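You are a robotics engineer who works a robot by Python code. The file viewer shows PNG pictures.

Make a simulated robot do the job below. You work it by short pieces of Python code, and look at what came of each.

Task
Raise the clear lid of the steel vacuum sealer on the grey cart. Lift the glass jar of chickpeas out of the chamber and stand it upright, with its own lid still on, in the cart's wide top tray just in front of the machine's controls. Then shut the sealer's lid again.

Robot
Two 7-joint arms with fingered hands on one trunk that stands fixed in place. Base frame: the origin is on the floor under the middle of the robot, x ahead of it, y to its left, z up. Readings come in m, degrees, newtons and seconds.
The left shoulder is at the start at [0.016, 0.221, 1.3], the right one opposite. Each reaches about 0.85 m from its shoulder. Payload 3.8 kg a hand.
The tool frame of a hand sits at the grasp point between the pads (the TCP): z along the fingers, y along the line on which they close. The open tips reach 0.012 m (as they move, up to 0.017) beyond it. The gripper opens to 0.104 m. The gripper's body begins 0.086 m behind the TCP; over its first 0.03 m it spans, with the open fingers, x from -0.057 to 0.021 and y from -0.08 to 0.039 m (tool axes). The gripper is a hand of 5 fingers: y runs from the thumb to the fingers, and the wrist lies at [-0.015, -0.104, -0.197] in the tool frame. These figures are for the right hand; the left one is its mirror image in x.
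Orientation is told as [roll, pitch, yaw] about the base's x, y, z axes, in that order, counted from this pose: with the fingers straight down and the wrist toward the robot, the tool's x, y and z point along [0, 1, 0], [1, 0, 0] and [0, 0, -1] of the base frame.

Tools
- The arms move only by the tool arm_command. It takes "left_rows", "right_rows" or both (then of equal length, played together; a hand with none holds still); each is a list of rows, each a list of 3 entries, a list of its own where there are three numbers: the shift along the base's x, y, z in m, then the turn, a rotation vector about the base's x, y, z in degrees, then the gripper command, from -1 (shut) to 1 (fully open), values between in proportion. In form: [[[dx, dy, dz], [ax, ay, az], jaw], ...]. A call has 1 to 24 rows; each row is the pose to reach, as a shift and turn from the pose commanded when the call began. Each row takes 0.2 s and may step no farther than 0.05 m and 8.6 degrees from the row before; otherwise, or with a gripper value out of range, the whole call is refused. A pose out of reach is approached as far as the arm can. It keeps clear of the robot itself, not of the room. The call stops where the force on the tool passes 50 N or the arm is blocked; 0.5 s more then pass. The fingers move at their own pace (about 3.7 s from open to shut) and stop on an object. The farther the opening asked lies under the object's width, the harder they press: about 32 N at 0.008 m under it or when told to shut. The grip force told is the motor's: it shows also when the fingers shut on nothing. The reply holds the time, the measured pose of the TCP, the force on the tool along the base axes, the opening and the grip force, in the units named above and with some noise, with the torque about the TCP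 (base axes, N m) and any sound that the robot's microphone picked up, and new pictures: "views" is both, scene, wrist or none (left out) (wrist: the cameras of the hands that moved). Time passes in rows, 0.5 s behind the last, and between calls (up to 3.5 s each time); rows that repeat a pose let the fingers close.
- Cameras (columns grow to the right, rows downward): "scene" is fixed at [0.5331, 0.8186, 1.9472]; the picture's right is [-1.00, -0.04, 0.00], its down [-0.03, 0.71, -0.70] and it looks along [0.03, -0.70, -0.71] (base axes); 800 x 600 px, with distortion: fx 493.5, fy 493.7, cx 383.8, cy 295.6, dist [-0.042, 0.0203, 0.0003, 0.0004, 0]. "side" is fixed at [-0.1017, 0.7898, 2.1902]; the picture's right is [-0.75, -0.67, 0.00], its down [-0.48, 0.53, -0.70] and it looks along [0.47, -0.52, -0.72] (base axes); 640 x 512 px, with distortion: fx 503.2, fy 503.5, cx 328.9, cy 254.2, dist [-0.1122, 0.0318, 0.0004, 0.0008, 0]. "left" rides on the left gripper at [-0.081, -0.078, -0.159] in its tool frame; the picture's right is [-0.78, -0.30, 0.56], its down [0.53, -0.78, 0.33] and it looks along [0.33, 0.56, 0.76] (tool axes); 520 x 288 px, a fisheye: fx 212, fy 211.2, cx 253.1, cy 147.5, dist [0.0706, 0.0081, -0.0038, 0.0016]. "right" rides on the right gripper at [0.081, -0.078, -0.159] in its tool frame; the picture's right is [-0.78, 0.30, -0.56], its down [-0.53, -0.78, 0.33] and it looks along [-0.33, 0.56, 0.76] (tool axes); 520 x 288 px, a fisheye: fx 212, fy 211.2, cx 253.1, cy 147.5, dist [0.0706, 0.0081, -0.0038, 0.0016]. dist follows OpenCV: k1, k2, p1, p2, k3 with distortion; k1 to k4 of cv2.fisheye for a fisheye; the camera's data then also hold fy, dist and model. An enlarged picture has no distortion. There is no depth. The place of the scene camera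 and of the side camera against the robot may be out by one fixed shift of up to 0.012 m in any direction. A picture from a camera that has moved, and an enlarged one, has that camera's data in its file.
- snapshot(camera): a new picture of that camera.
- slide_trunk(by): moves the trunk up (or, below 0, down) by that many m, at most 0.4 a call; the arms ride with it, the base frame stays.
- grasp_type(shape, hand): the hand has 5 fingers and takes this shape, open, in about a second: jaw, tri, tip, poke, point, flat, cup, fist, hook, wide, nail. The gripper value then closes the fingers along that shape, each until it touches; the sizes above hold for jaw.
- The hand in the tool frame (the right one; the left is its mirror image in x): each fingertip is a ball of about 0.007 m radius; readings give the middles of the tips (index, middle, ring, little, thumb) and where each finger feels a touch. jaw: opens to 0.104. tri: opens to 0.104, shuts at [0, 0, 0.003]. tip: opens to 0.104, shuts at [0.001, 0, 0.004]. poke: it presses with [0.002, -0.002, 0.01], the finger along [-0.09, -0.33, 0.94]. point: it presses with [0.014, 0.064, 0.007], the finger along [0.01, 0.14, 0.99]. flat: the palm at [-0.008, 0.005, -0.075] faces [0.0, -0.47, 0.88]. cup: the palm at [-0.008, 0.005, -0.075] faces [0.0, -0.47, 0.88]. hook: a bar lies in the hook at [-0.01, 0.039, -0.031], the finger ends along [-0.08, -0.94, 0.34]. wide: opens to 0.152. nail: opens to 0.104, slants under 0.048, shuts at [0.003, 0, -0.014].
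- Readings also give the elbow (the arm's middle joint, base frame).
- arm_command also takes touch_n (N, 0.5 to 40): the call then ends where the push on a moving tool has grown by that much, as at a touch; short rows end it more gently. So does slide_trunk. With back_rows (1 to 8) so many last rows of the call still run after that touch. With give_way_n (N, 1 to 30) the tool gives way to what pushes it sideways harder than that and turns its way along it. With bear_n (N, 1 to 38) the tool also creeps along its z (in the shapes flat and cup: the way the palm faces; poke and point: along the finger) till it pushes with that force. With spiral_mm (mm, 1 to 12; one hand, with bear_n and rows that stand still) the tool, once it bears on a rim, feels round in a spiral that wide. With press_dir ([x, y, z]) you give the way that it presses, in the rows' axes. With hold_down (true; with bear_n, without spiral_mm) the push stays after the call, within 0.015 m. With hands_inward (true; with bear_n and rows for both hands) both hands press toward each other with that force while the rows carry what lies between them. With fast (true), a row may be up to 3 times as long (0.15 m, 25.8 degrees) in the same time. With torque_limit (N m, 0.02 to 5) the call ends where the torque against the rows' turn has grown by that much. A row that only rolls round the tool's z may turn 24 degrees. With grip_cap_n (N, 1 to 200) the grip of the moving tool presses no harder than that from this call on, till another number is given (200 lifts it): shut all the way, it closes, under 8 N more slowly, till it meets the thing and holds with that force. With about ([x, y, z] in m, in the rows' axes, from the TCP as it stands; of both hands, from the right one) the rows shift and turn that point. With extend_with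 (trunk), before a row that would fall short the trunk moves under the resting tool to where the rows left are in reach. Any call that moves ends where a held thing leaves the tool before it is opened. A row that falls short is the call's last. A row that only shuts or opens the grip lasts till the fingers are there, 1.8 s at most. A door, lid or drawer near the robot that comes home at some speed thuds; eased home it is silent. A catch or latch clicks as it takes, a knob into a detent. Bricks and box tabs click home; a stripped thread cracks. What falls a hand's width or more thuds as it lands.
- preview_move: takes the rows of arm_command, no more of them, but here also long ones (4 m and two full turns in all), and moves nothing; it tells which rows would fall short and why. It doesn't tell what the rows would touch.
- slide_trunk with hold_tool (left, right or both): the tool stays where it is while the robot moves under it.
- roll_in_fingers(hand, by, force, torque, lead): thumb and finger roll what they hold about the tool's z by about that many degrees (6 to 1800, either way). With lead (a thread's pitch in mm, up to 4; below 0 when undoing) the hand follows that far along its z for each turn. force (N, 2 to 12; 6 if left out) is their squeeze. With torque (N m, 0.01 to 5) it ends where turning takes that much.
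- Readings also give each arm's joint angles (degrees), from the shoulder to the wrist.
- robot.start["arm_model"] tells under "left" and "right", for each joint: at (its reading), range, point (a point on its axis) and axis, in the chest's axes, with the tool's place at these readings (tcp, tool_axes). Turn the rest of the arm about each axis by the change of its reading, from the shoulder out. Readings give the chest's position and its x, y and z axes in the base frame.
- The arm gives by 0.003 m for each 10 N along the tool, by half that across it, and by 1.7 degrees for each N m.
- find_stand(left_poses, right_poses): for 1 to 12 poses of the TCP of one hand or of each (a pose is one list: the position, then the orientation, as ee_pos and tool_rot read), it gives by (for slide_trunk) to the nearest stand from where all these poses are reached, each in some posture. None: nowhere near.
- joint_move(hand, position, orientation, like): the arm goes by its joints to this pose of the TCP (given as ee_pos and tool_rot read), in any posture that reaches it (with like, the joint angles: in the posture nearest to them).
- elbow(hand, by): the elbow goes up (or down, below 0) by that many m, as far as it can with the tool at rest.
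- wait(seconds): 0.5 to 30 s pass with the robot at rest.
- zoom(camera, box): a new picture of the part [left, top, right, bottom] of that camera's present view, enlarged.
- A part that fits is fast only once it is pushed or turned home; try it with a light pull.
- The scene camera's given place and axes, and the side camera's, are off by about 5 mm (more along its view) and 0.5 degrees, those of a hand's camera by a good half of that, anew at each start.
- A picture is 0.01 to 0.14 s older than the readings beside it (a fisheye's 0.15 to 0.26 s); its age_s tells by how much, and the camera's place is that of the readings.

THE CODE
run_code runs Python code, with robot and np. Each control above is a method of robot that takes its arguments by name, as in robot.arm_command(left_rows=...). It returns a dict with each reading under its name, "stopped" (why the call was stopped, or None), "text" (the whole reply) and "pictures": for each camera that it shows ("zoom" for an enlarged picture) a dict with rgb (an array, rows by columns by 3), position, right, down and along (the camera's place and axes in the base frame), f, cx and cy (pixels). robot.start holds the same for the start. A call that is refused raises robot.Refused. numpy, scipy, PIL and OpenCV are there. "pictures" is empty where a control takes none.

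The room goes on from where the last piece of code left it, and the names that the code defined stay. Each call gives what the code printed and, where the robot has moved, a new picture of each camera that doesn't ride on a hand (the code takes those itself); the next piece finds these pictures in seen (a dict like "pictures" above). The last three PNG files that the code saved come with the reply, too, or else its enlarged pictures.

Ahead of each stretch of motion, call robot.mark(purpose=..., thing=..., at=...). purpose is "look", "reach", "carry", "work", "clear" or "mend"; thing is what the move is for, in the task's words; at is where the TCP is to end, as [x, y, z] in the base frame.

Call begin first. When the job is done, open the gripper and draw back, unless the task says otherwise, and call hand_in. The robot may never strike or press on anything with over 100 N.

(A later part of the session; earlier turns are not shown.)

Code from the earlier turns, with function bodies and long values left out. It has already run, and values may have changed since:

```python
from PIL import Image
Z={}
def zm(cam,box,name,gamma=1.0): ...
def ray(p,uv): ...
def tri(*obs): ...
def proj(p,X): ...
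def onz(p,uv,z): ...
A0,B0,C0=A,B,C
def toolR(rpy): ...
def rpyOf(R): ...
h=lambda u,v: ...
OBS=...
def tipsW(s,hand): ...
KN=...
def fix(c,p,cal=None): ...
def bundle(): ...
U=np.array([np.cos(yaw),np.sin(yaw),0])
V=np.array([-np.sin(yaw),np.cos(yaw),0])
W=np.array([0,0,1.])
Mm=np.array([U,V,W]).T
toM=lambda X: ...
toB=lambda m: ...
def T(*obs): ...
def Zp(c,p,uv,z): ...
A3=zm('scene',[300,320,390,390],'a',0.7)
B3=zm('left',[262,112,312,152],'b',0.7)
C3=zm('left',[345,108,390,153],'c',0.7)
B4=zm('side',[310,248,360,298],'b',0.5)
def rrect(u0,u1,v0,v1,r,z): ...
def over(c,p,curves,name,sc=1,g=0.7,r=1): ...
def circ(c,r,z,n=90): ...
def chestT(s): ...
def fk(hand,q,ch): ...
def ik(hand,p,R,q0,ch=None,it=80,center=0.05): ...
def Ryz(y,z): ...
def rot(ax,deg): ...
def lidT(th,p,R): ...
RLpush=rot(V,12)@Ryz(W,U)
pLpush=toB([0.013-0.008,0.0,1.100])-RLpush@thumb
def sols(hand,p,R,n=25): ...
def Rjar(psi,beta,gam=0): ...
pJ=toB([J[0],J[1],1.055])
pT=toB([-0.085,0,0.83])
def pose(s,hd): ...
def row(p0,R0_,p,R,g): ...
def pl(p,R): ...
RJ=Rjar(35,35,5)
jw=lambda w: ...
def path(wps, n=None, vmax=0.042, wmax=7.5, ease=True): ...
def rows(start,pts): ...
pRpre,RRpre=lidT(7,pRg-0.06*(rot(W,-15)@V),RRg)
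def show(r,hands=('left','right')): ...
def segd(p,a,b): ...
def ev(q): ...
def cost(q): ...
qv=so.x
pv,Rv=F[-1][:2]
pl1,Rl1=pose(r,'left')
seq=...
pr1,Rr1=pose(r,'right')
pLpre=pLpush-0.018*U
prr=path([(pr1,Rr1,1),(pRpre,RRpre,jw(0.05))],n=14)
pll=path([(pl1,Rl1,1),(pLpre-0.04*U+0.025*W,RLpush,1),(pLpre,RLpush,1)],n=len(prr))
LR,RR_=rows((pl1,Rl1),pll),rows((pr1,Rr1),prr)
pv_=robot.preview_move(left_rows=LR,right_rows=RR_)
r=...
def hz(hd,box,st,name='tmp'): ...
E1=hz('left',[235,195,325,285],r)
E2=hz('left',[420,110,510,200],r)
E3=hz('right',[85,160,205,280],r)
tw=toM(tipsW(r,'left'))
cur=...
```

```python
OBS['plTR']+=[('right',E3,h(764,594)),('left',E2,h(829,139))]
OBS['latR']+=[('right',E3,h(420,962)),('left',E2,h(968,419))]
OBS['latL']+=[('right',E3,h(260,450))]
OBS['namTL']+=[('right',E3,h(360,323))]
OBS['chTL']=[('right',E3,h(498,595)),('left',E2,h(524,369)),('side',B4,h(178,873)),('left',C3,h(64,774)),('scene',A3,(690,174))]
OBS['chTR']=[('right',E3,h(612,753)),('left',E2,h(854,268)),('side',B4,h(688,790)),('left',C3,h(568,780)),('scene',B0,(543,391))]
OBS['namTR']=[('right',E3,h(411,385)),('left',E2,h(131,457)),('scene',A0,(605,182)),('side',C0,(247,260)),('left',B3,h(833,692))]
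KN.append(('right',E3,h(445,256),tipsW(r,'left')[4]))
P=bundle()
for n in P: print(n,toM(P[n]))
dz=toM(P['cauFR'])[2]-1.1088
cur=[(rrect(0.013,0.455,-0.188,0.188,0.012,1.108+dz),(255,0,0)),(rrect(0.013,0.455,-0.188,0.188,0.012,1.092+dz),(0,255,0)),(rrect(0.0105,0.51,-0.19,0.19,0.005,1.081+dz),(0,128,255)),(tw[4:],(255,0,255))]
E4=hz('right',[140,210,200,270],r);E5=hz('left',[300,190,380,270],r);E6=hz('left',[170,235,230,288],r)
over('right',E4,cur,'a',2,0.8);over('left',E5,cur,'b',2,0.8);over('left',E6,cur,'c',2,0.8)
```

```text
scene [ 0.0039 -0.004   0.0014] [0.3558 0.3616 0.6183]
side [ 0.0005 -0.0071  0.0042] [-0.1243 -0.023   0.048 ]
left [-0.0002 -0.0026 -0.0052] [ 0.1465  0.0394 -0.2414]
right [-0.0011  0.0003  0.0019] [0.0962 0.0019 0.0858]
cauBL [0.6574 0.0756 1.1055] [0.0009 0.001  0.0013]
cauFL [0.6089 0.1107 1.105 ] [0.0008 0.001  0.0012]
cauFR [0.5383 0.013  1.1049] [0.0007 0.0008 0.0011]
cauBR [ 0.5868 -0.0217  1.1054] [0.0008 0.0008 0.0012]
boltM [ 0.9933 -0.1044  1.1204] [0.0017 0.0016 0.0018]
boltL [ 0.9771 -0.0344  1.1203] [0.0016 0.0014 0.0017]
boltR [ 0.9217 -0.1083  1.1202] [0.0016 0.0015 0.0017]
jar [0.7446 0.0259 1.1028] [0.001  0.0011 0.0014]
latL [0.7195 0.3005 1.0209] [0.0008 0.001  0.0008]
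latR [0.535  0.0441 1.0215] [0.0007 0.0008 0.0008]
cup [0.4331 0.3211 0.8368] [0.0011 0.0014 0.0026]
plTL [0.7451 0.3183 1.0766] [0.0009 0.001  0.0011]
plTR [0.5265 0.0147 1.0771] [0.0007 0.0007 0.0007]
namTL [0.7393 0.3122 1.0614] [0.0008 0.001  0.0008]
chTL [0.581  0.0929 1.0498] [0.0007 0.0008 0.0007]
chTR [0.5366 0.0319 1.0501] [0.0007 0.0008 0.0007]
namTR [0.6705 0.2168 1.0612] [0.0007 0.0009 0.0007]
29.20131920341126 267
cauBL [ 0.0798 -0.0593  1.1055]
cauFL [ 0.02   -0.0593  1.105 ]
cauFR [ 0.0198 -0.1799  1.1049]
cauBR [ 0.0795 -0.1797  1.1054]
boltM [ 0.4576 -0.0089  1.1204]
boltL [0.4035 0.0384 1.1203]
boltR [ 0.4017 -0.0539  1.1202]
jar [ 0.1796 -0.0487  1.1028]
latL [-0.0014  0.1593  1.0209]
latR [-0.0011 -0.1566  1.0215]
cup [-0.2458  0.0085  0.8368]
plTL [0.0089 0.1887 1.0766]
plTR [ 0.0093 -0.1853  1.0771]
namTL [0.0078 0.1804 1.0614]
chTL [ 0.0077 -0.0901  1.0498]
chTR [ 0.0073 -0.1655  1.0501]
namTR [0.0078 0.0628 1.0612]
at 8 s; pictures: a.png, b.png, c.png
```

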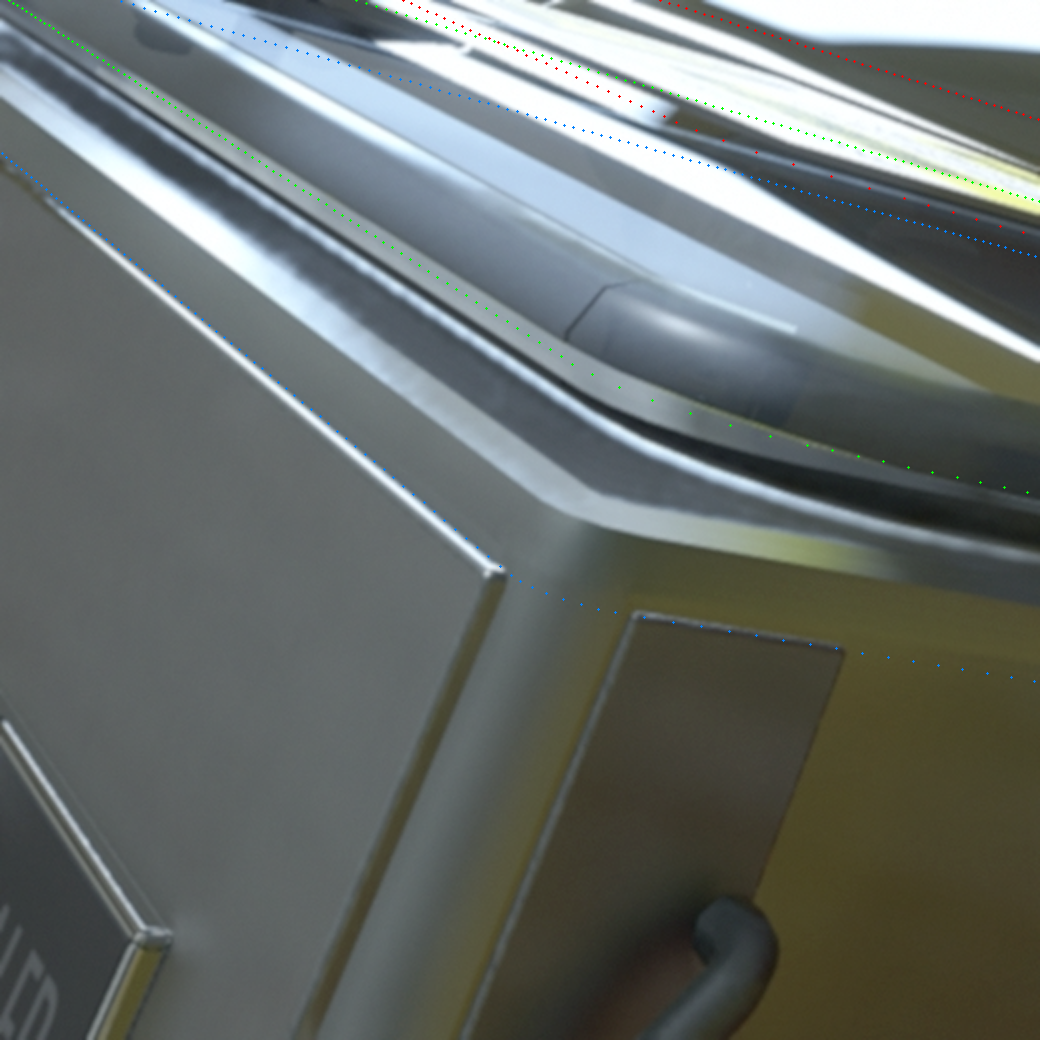

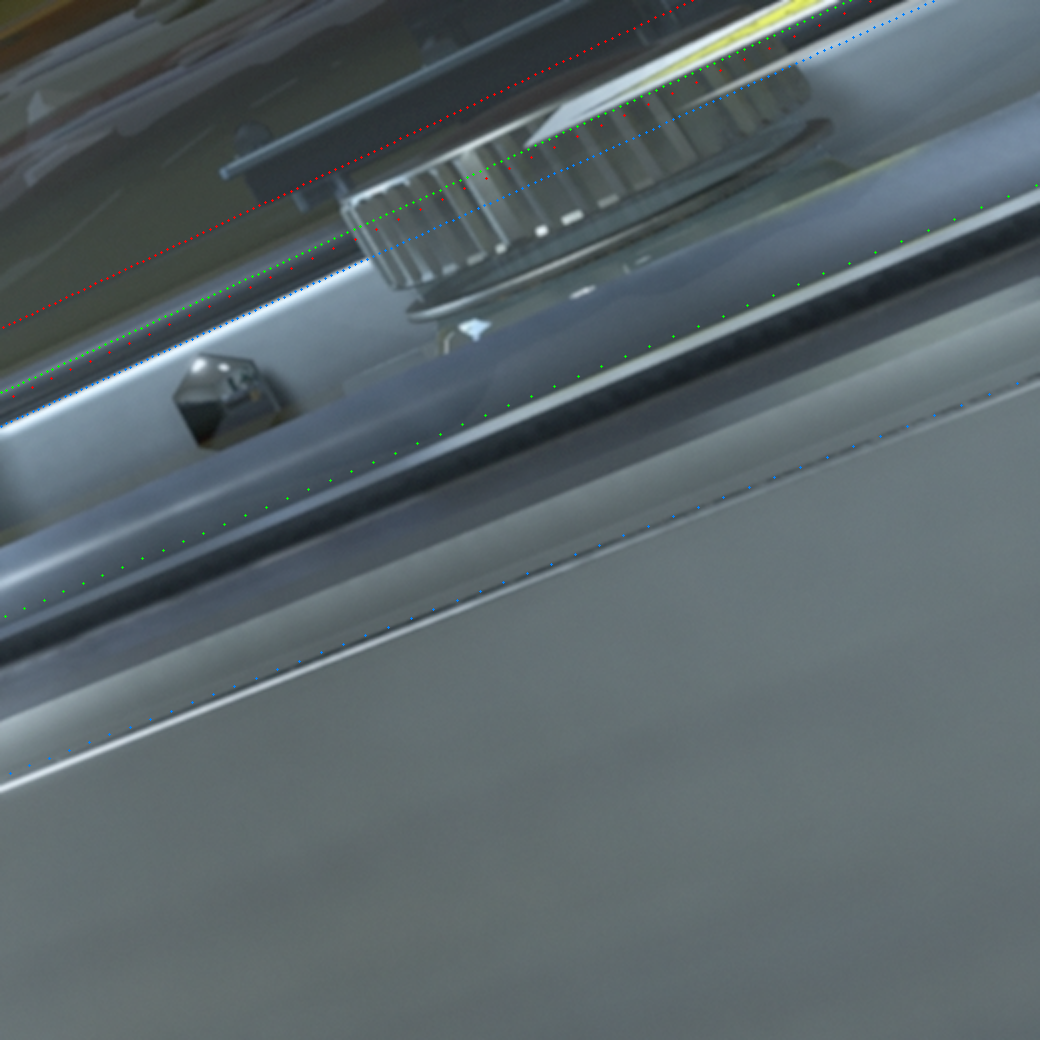

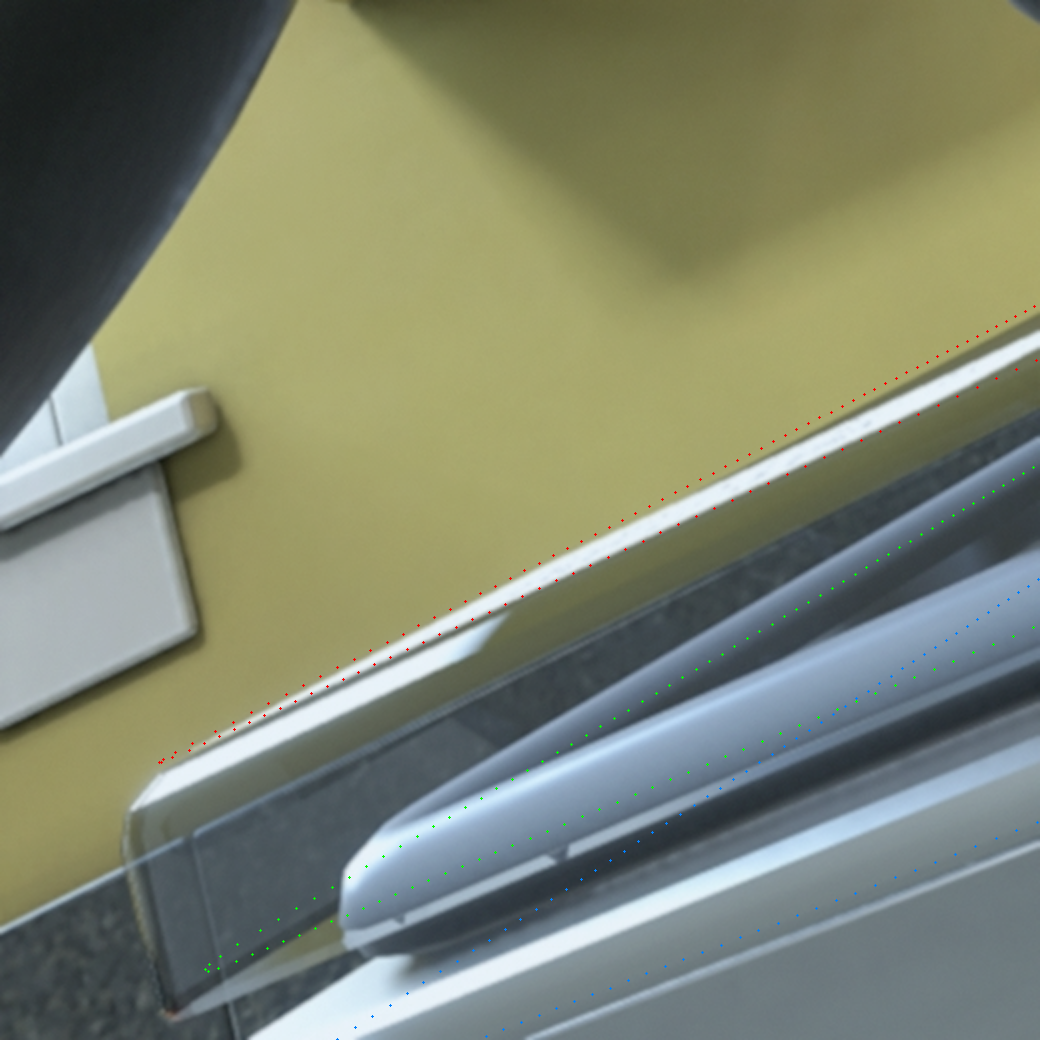

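```python
H=toB([0.494,0,1.107])
robot.mark(purpose='reach',thing='clear lid of the vacuum sealer',at=[float(a) for a in pLpush-0.004*W])
def mrow(d,rv=(0,0,0),g=1): return [[float(a) for a in Mm@np.array(d)],[float(a) for a in Mm@np.array(rv,float)],float(g)]
r=robot.arm_command(left_rows=[mrow([u,0,z]) for u,z in [(0.004,-0.002),(0.008,-0.004),(0.012,-0.004),(0.015,-0.004),(0.018,-0.004),(0.021,-0.004),(0.024,-0.004)]],touch_n=6)
show(r,['left']);print(toM(tipsW(r,'left'))[4],r['left_fingertips'][4])
E1=hz('left',[235,195,325,285],r);E3=hz('right',[85,160,205,280],r)
over('left',E1,[],'a',1.5,0.6);over('right',E3,[],'b',1.5,0.6)
```

```text
t 10.1 stopped None
left M [0.02   0.0011 1.1534] rot [-0.5, -77.9, -35.0] F(M) [-4.1576 -0.9025  1.2   ] Tq [-0.0142  0.3103  0.01  ] open 0.1039 0.1 q [41.6, 45.1, -51.1, 80.5, 40.3, 32.0, 19.4]
{'left_touch': [None, None, None, None, [-0.0001, -0.0602, 0.0069]], "left joints allow a turn about the tool's z of": [250.0, -40.0]} [-0.0253, 0.0006, 1.301]
[0.0087 0.0004 1.0932] [-0.0005, -0.0612, 0.0015]
at 10 s; pictures: scene, side, a.png, b.png
```

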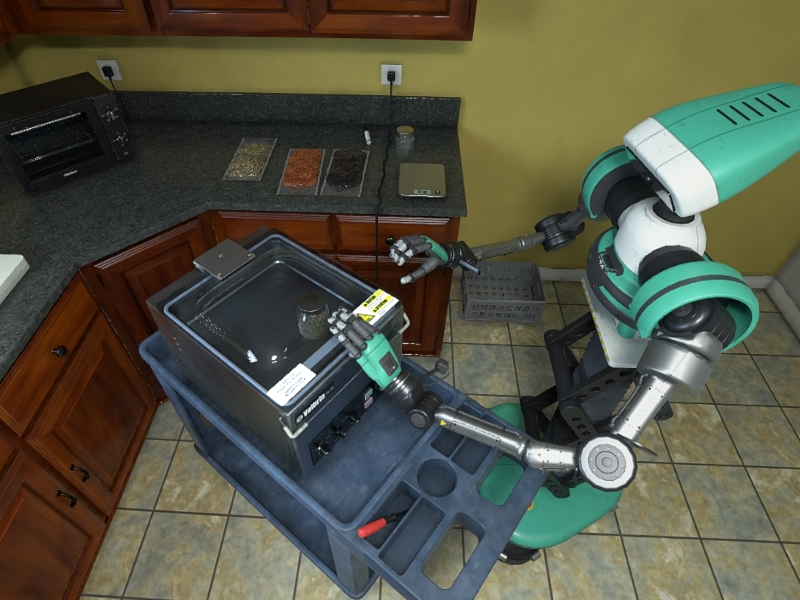

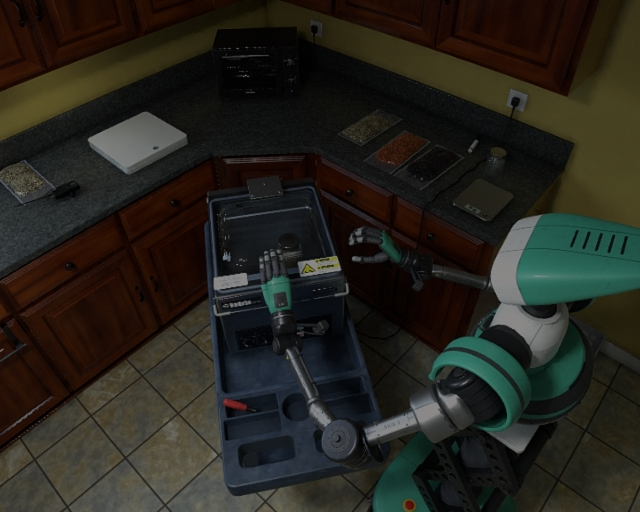

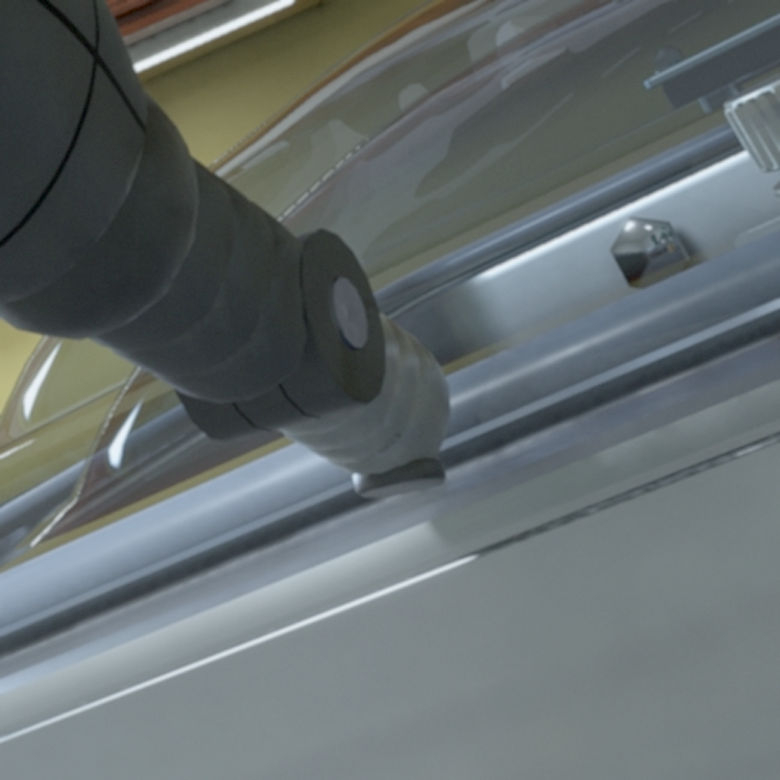

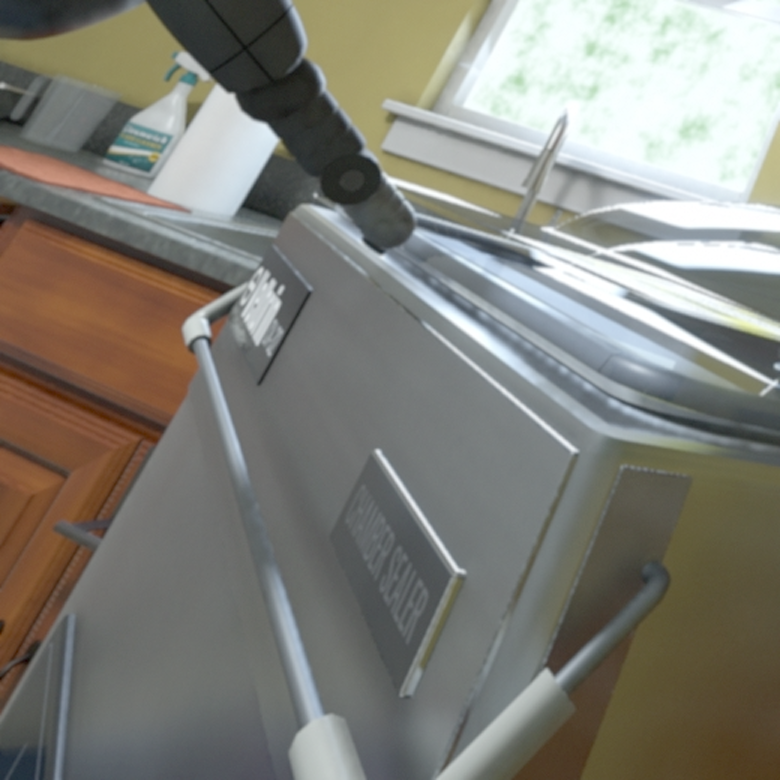

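```python
pc,Rc=pose(r,'left')
robot.mark(purpose='work',thing='clear lid of the vacuum sealer',at=[float(a) for a in pc+0.06*W])
r=robot.arm_command(left_rows=[mrow([0,0,z]) for z in (0,0.001,0.003,0.006,0.009,0.012,0.015)],bear_n=15,press_dir=[float(a) for a in U],hold_down=True)
show(r,['left']);print(toM(tipsW(r,'left'))[4],r['left_fingertips'][4]);print(r['text'][:300])
E1=hz('left',[235,195,325,285],r);E3=hz('right',[85,160,205,280],r)
over('left',E1,[],'a',1.5,0.6);over('right',E3,[],'b',1.5,0.6)
```

```text
t 12.0 stopped None
left M [0.0254 0.0013 1.165 ] rot [-1.3, -76.6, -34.1] F(M) [-12.9766  -1.838   -5.3   ] Tq [-0.0414  0.6729  0.    ] open 0.1039 0.0 q [43.1, 45.1, -51.0, 81.2, 40.3, 29.0, 20.2]
{'left_still pressing with': 15, 'left_touch': [None, None, None, None, [-0.0017, -0.0654, 0.0039]], "left joints allow a turn about the tool's z of": [250.0, -50.0]} [-0.0257, 0.0013, 1.3005]
[0.0097 0.0001 1.1005] [-0.0007, -0.0664, -0.0004]
time: 12.0
left_ee_pos: [0.6488, 0.1566, 1.165]
left_tool_rot: [-1.3, -76.6, -34.1]
left_contact_force: [-11.6, 6.1, -5.3]
left_still pressing with: 15
left_ft_torque: [0.36, 0.57, 0.0]
left_opening: 0.1039
left_finger_force: 0.0
left_shape: jaw
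left_fingertips: [[-0.0059, 0.058, 0.0028], [0.0104, 0
at 12 s; pictures: scene, side, a.png, b.png
```

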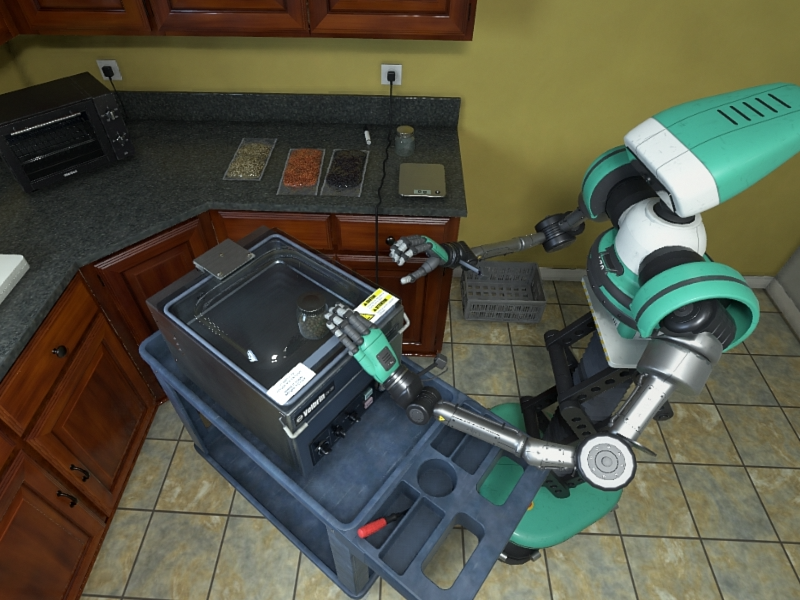

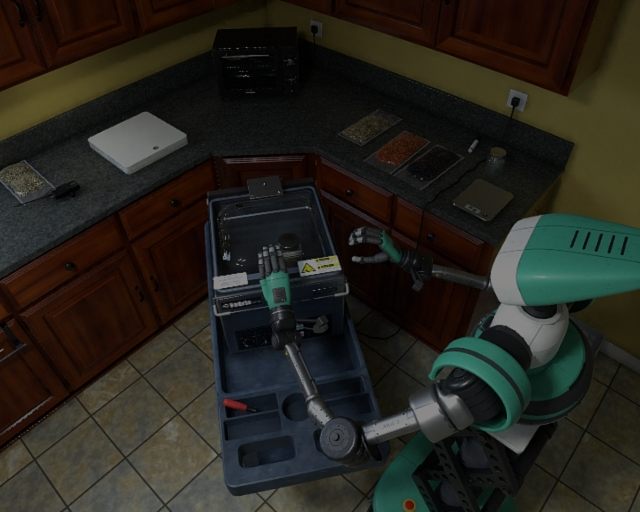

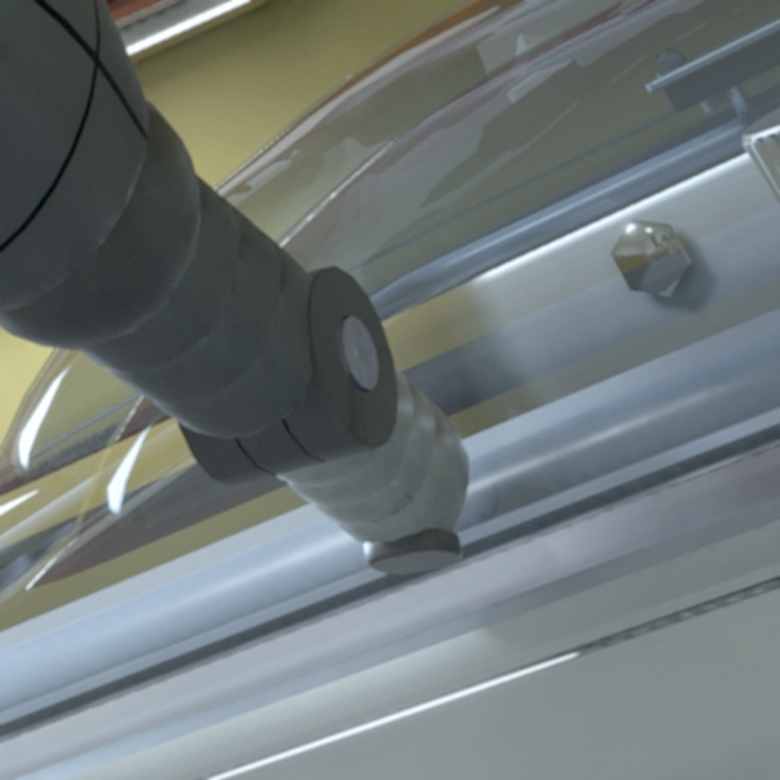

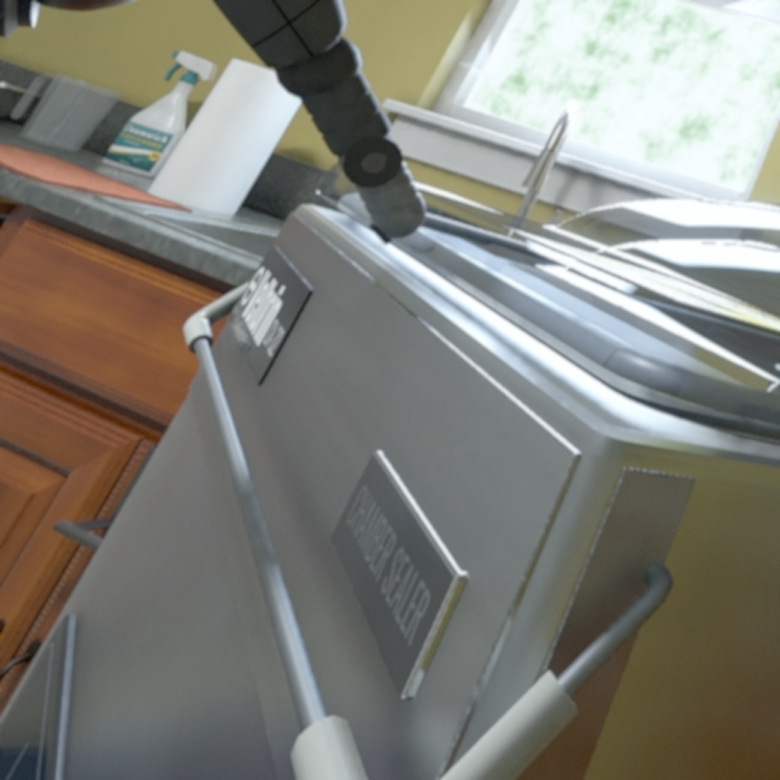

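```python
b=zm('scene',[375,285,415,320],'a',0.7)
def lidcur(th):
    out=[]
    for pts,col in [(rrect(0.0125,0.455,-0.1865,0.1895,0.012,1.104),(255,0,0)),(rrect(0.0125,0.455,-0.1865,0.1895,0.012,1.086),(0,255,0))]:
        out.append((toM((toB(pts)-H)@rot(V,th).T+H),col))
    return out
for th in (0,0.25,0.5,0.75,1): print(th,proj(fix('scene',b),lidT(th,P['cauFR'],np.eye(3))[0]))
E4=hz('right',[140,210,200,270],r);E7=hz('right',[110,175,150,215],r)
over('right',E4,[],'b',2,0.8);over('right',E7,[],'c',2,0.7)
```

```text
0 [[458.1908 266.5881]]
0.25 [[458.5807 257.5862]]
0.5 [[458.9263 248.535 ]]
0.75 [[459.2273 239.4346]]
1 [[459.4836 230.2852]]
at 12 s; pictures: a.png, b.png, c.png
```

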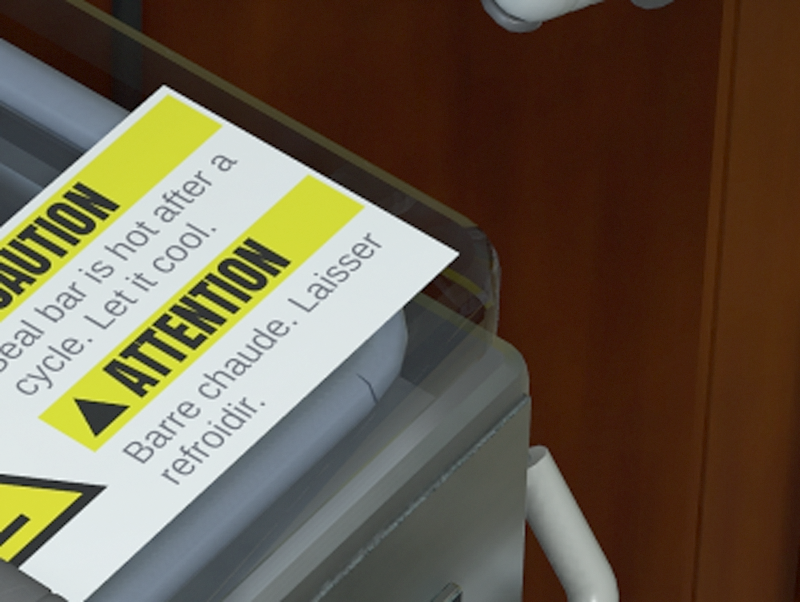

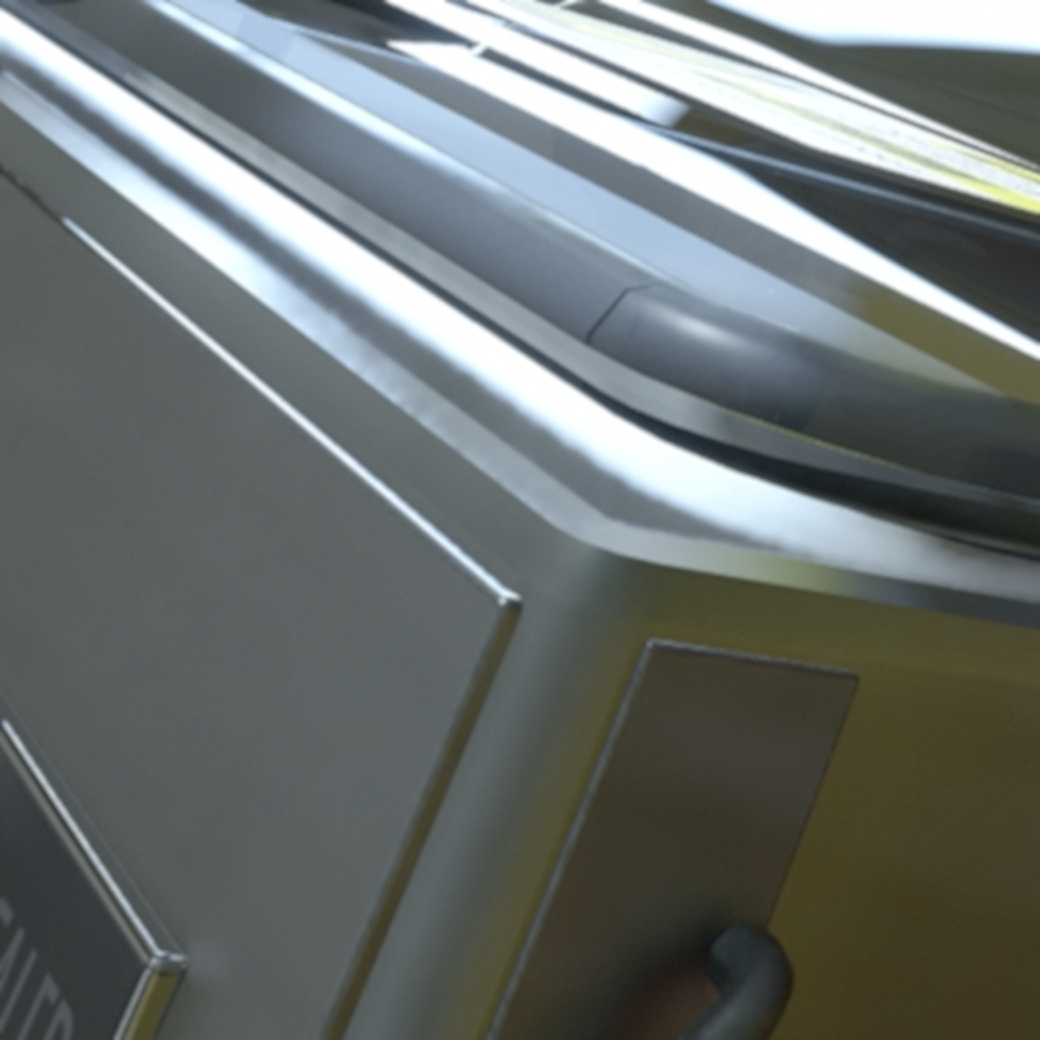

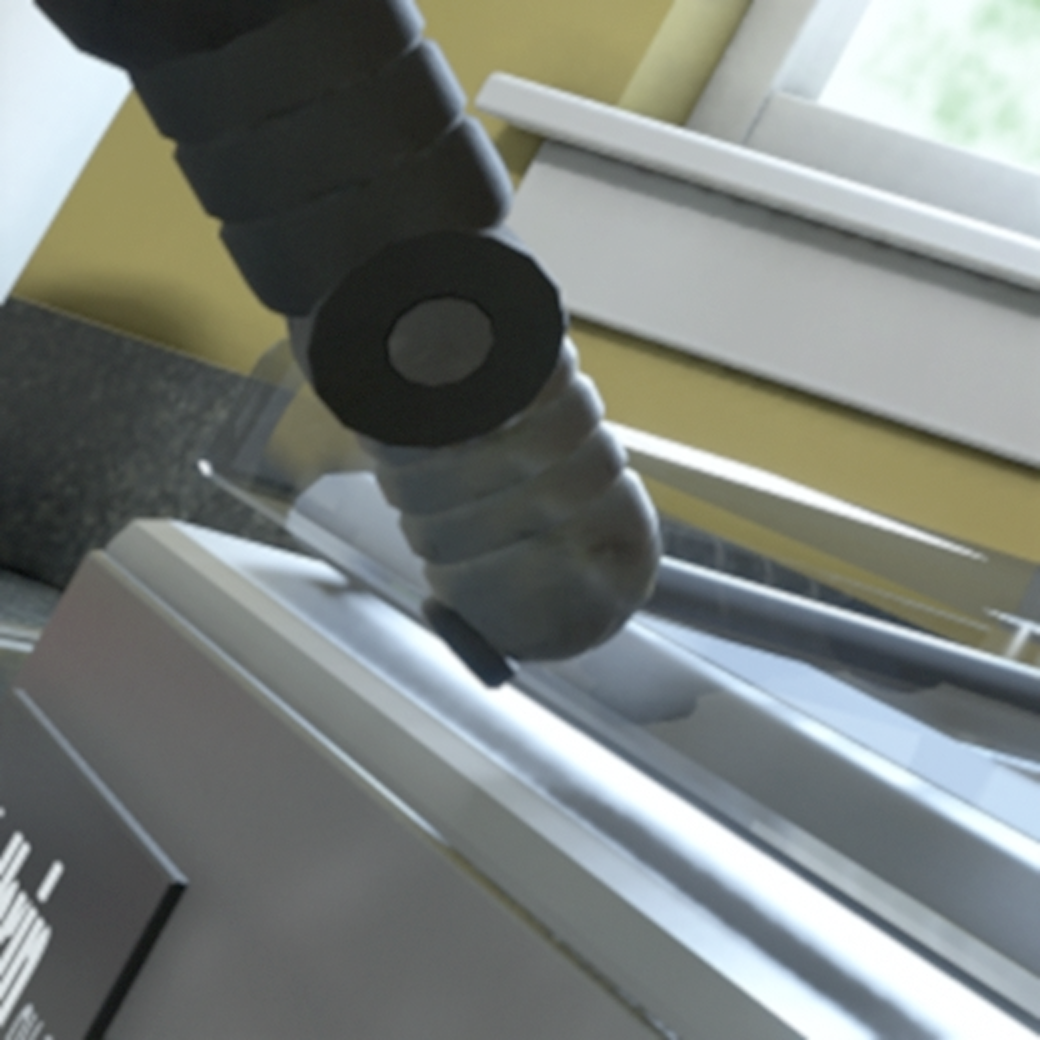

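```python
pc,Rc=pose(r,'left');tc=tipsW(r,'left')[4]
pts=[]
for f in (0.06,0.17,0.32,0.5,0.68,0.83,0.94,1.0):
    t=lidT(6.8*f,tc,Rc)[0];Q=rot(V,-6*f)
    pts.append((t+Q@(pc-tc),Q@Rc,1))
robot.mark(purpose='work',thing='clear lid of the vacuum sealer',at=[float(a) for a in pts[-1][0]])
r=robot.arm_command(left_rows=rows((pc,Rc),pts),bear_n=15,press_dir=[float(a) for a in rot(V,3)@U],hold_down=True)
show(r);print(toM(tipsW(r,'left'))[4],r['left_fingertips'][4]);print(toM(tipsW(r,'right')))
b=zm('scene',[340,230,450,320],'a',0.7)
for th in (5,6,6.5,7,7.5): print(th,proj(fix('scene',b),lidT(th,P['cauFR'],np.eye(3))[0]),proj(fix('scene',b),lidT(th,P['cauBR'],np.eye(3))[0]))
E4=hz('right',[100,110,300,280],r);E7=hz('right',[115,140,175,200],r)
over('right',E4,[],'b',2,0.8);over('right',E7,[],'c',2,0.7)
```

```text
t 14.1 stopped None
left M [0.0172 0.     1.2303] rot [-2.1, -82.5, -33.6] F(M) [-17.8174  -0.7674   3.8   ] Tq [-0.0502  1.0611 -0.03  ] open 0.1 0.0 q [44.0, 46.1, -46.7, 85.3, 41.9, 28.4, 20.2]
right M [ 0.0429 -0.2246  1.1562] rot [34.8, -78.3, 4.7] F(M) [0.4866 0.351  0.3   ] Tq [ 0.0058 -0.0081  0.01  ] open 0.0496 0.0 q [11.9, 26.9, -27.9, 106.2, -160.4, -15.7, -161.5]
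{'left_still pressing with': 15, 'left_touch': [None, None, None, None, [-0.0022, -0.0557, 0.0096]], "left joints allow a turn about the tool's z of": [250.0, -50.0]} [-0.0282, 0.0028, 1.3017]
[ 0.0145 -0.0002  1.1789] [0.0, -0.0513, 0.004]
[[ 0.0432 -0.2151  1.1869]
 [ 0.0596 -0.2194  1.1859]
 [ 0.0741 -0.2273  1.1861]
 [ 0.0851 -0.2426  1.1874]
 [ 0.0386 -0.2259  1.1235]]
5 [[425.5683 384.6507]] [[291.2967 319.277 ]]
6 [[424.4888 366.6567]] [[289.803  303.6708]]
6.5 [[423.8196 357.5337]] [[288.9474 295.7693]]
7 [[423.0633 348.3273]] [[288.0188 287.8029]]
7.5 [[422.2194 339.0381]] [[287.0168 279.7721]]
at 14 s; pictures: scene, side, a.png, b.png, c.png
```

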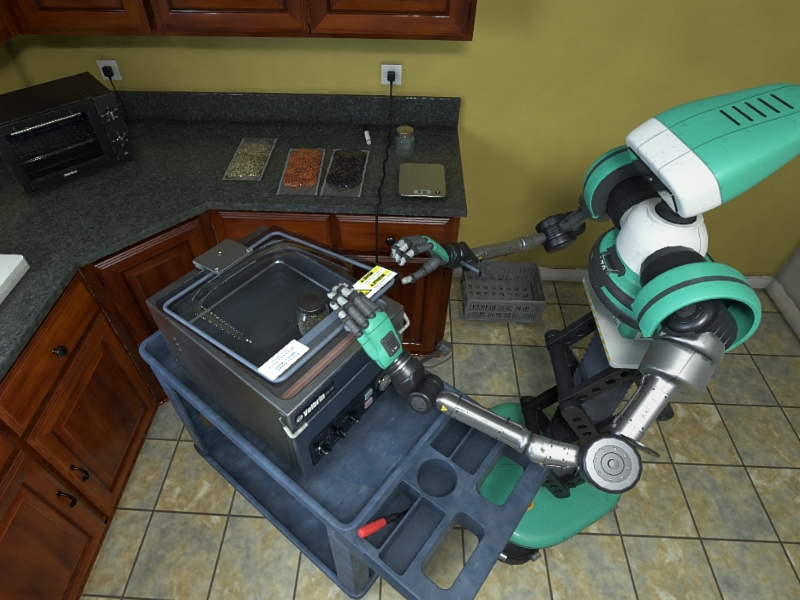

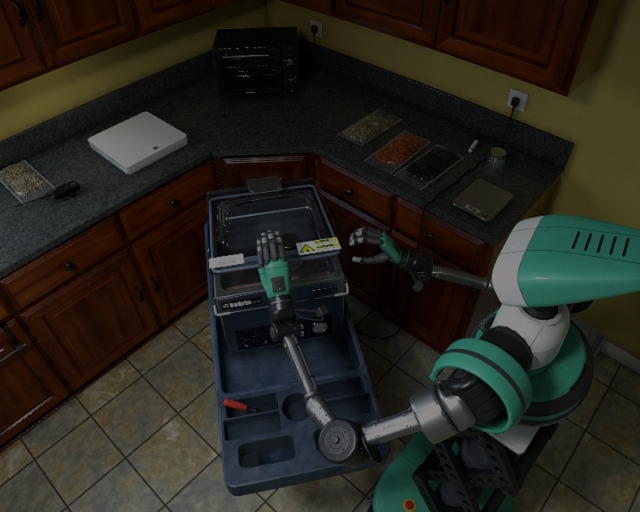

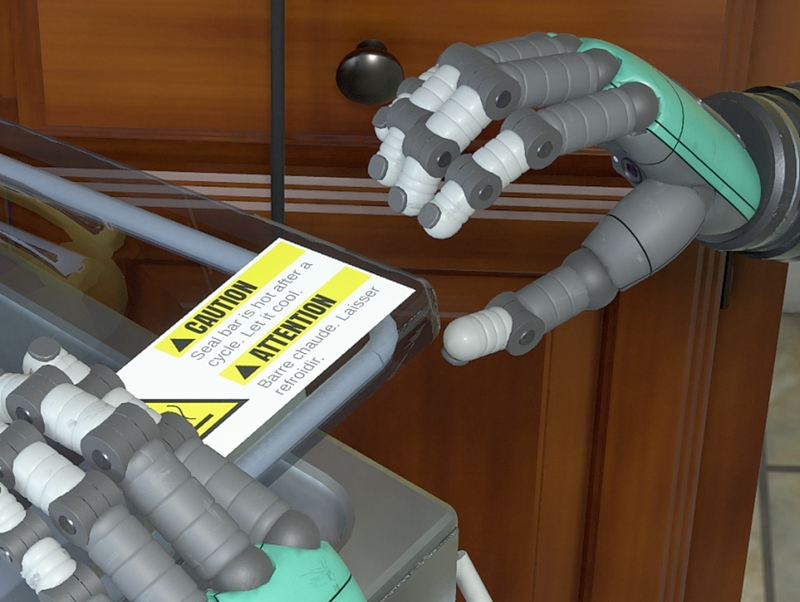

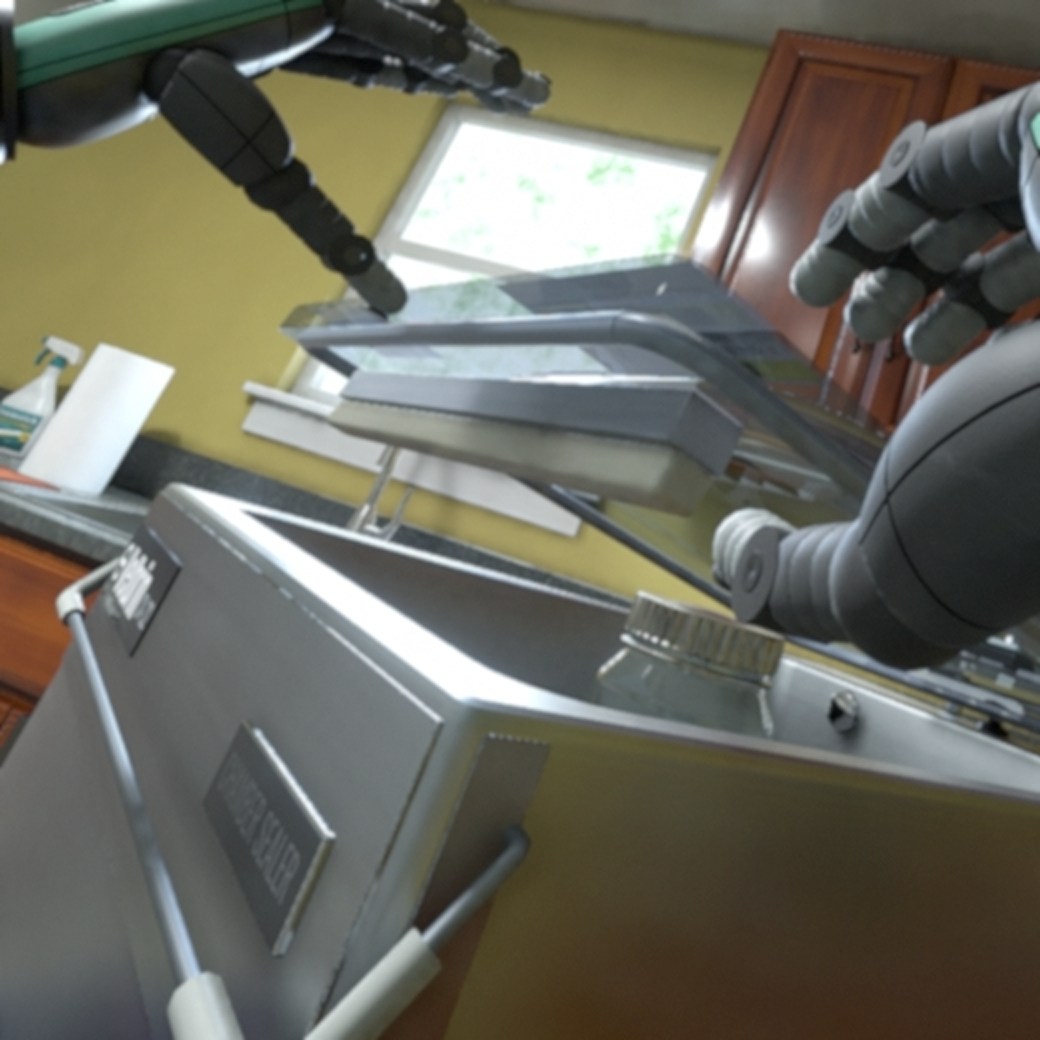

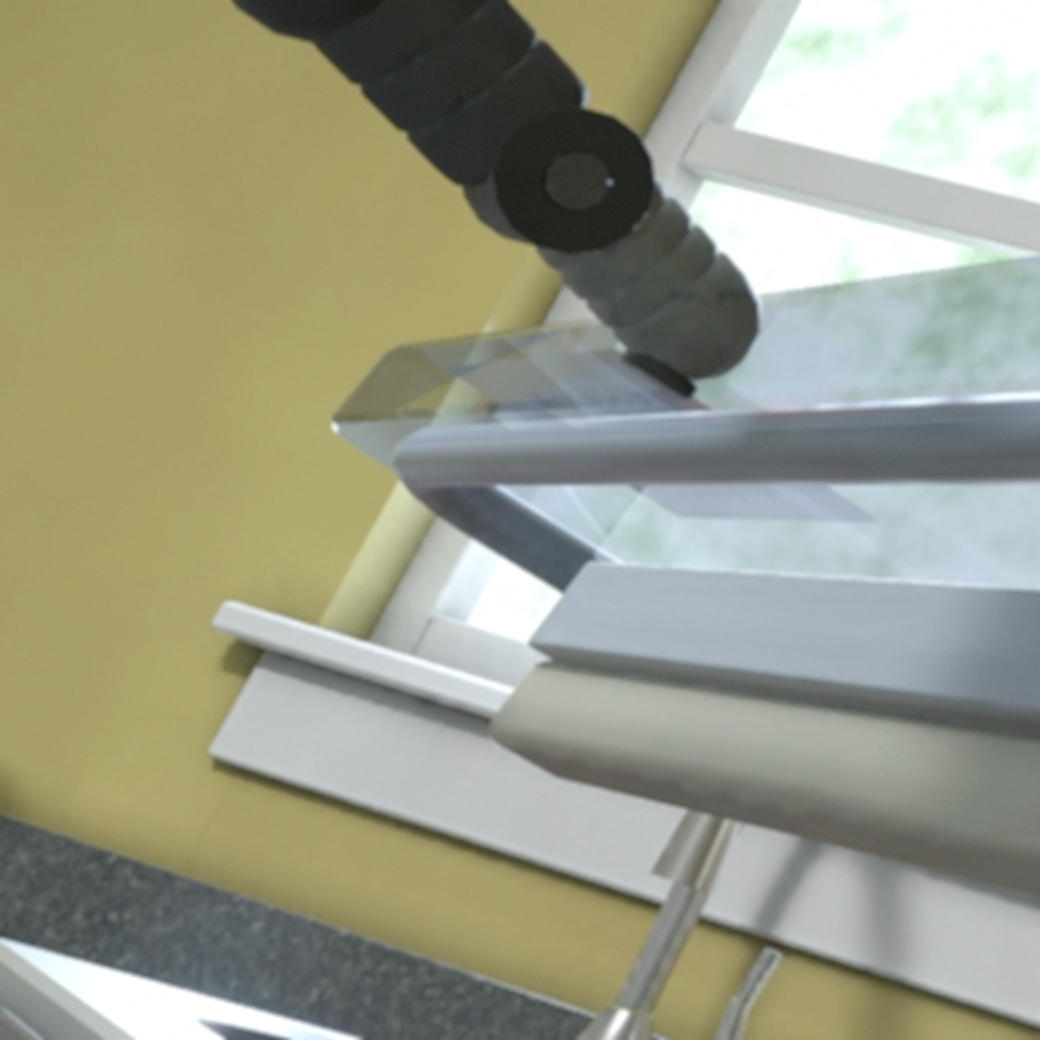

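```python
from scipy.optimize import minimize_scalar
def lidang(obs):
    f=lambda th:sum(np.sum((proj(fix(c,p),lidT(th,P[n],np.eye(3))[0])[0]-uv)**2) for c,p,n,uv in obs)
    so=minimize_scalar(f,bounds=(-2,100),method='bounded');return so.x,np.sqrt(so.fun)
th,e=lidang([('scene',b,'cauFR',(415,291)),('scene',b,'cauBR',(279,238))]);print(th,e)
def onlid(c,p,uv,z,th):
    o,d=ray(fix(c,p),uv);Q=rot(V,-th);o=H+Q@(o-H);d=Q@d
    return toM(o+d*(z-o[2])/d[2])
for uv in [(697,380),(742,425),(360,370)]: print(onlid('right',E4,h(*uv),1.086,th))
for uv in [(230,770),(700,740)]: pass
for z in(1.086,):
    print(Zp('left',B3,h(800,311),z),Zp('left',B3,h(800,420),z),Zp('scene',A3,(200,228),z),Zp('scene',A3,(250,285),z))
print(toM(lidT(-th,tipsW(r,'left')[4],np.eye(3))[0]))
bb=zm('side',[270,215,360,290],'a',0.5)
E8=hz('left',[330,130,500,288],r);over('left',E8,[],'b',2,0.8)
```

```text
10.041964161549995 2.4030067301086904
[ 0.0472 -0.1655  1.086 ]
[ 0.0722 -0.1596  1.086 ]
[0.0548 0.1589 1.086 ]
[0.0761 0.0712 1.086 ] [0.0533 0.0674 1.086 ] [0.0768 0.0253 1.086 ] [0.0542 0.0305 1.086 ]
[ 0.0093 -0.0002  1.0942]
at 14 s; pictures: a.png, b.png
```

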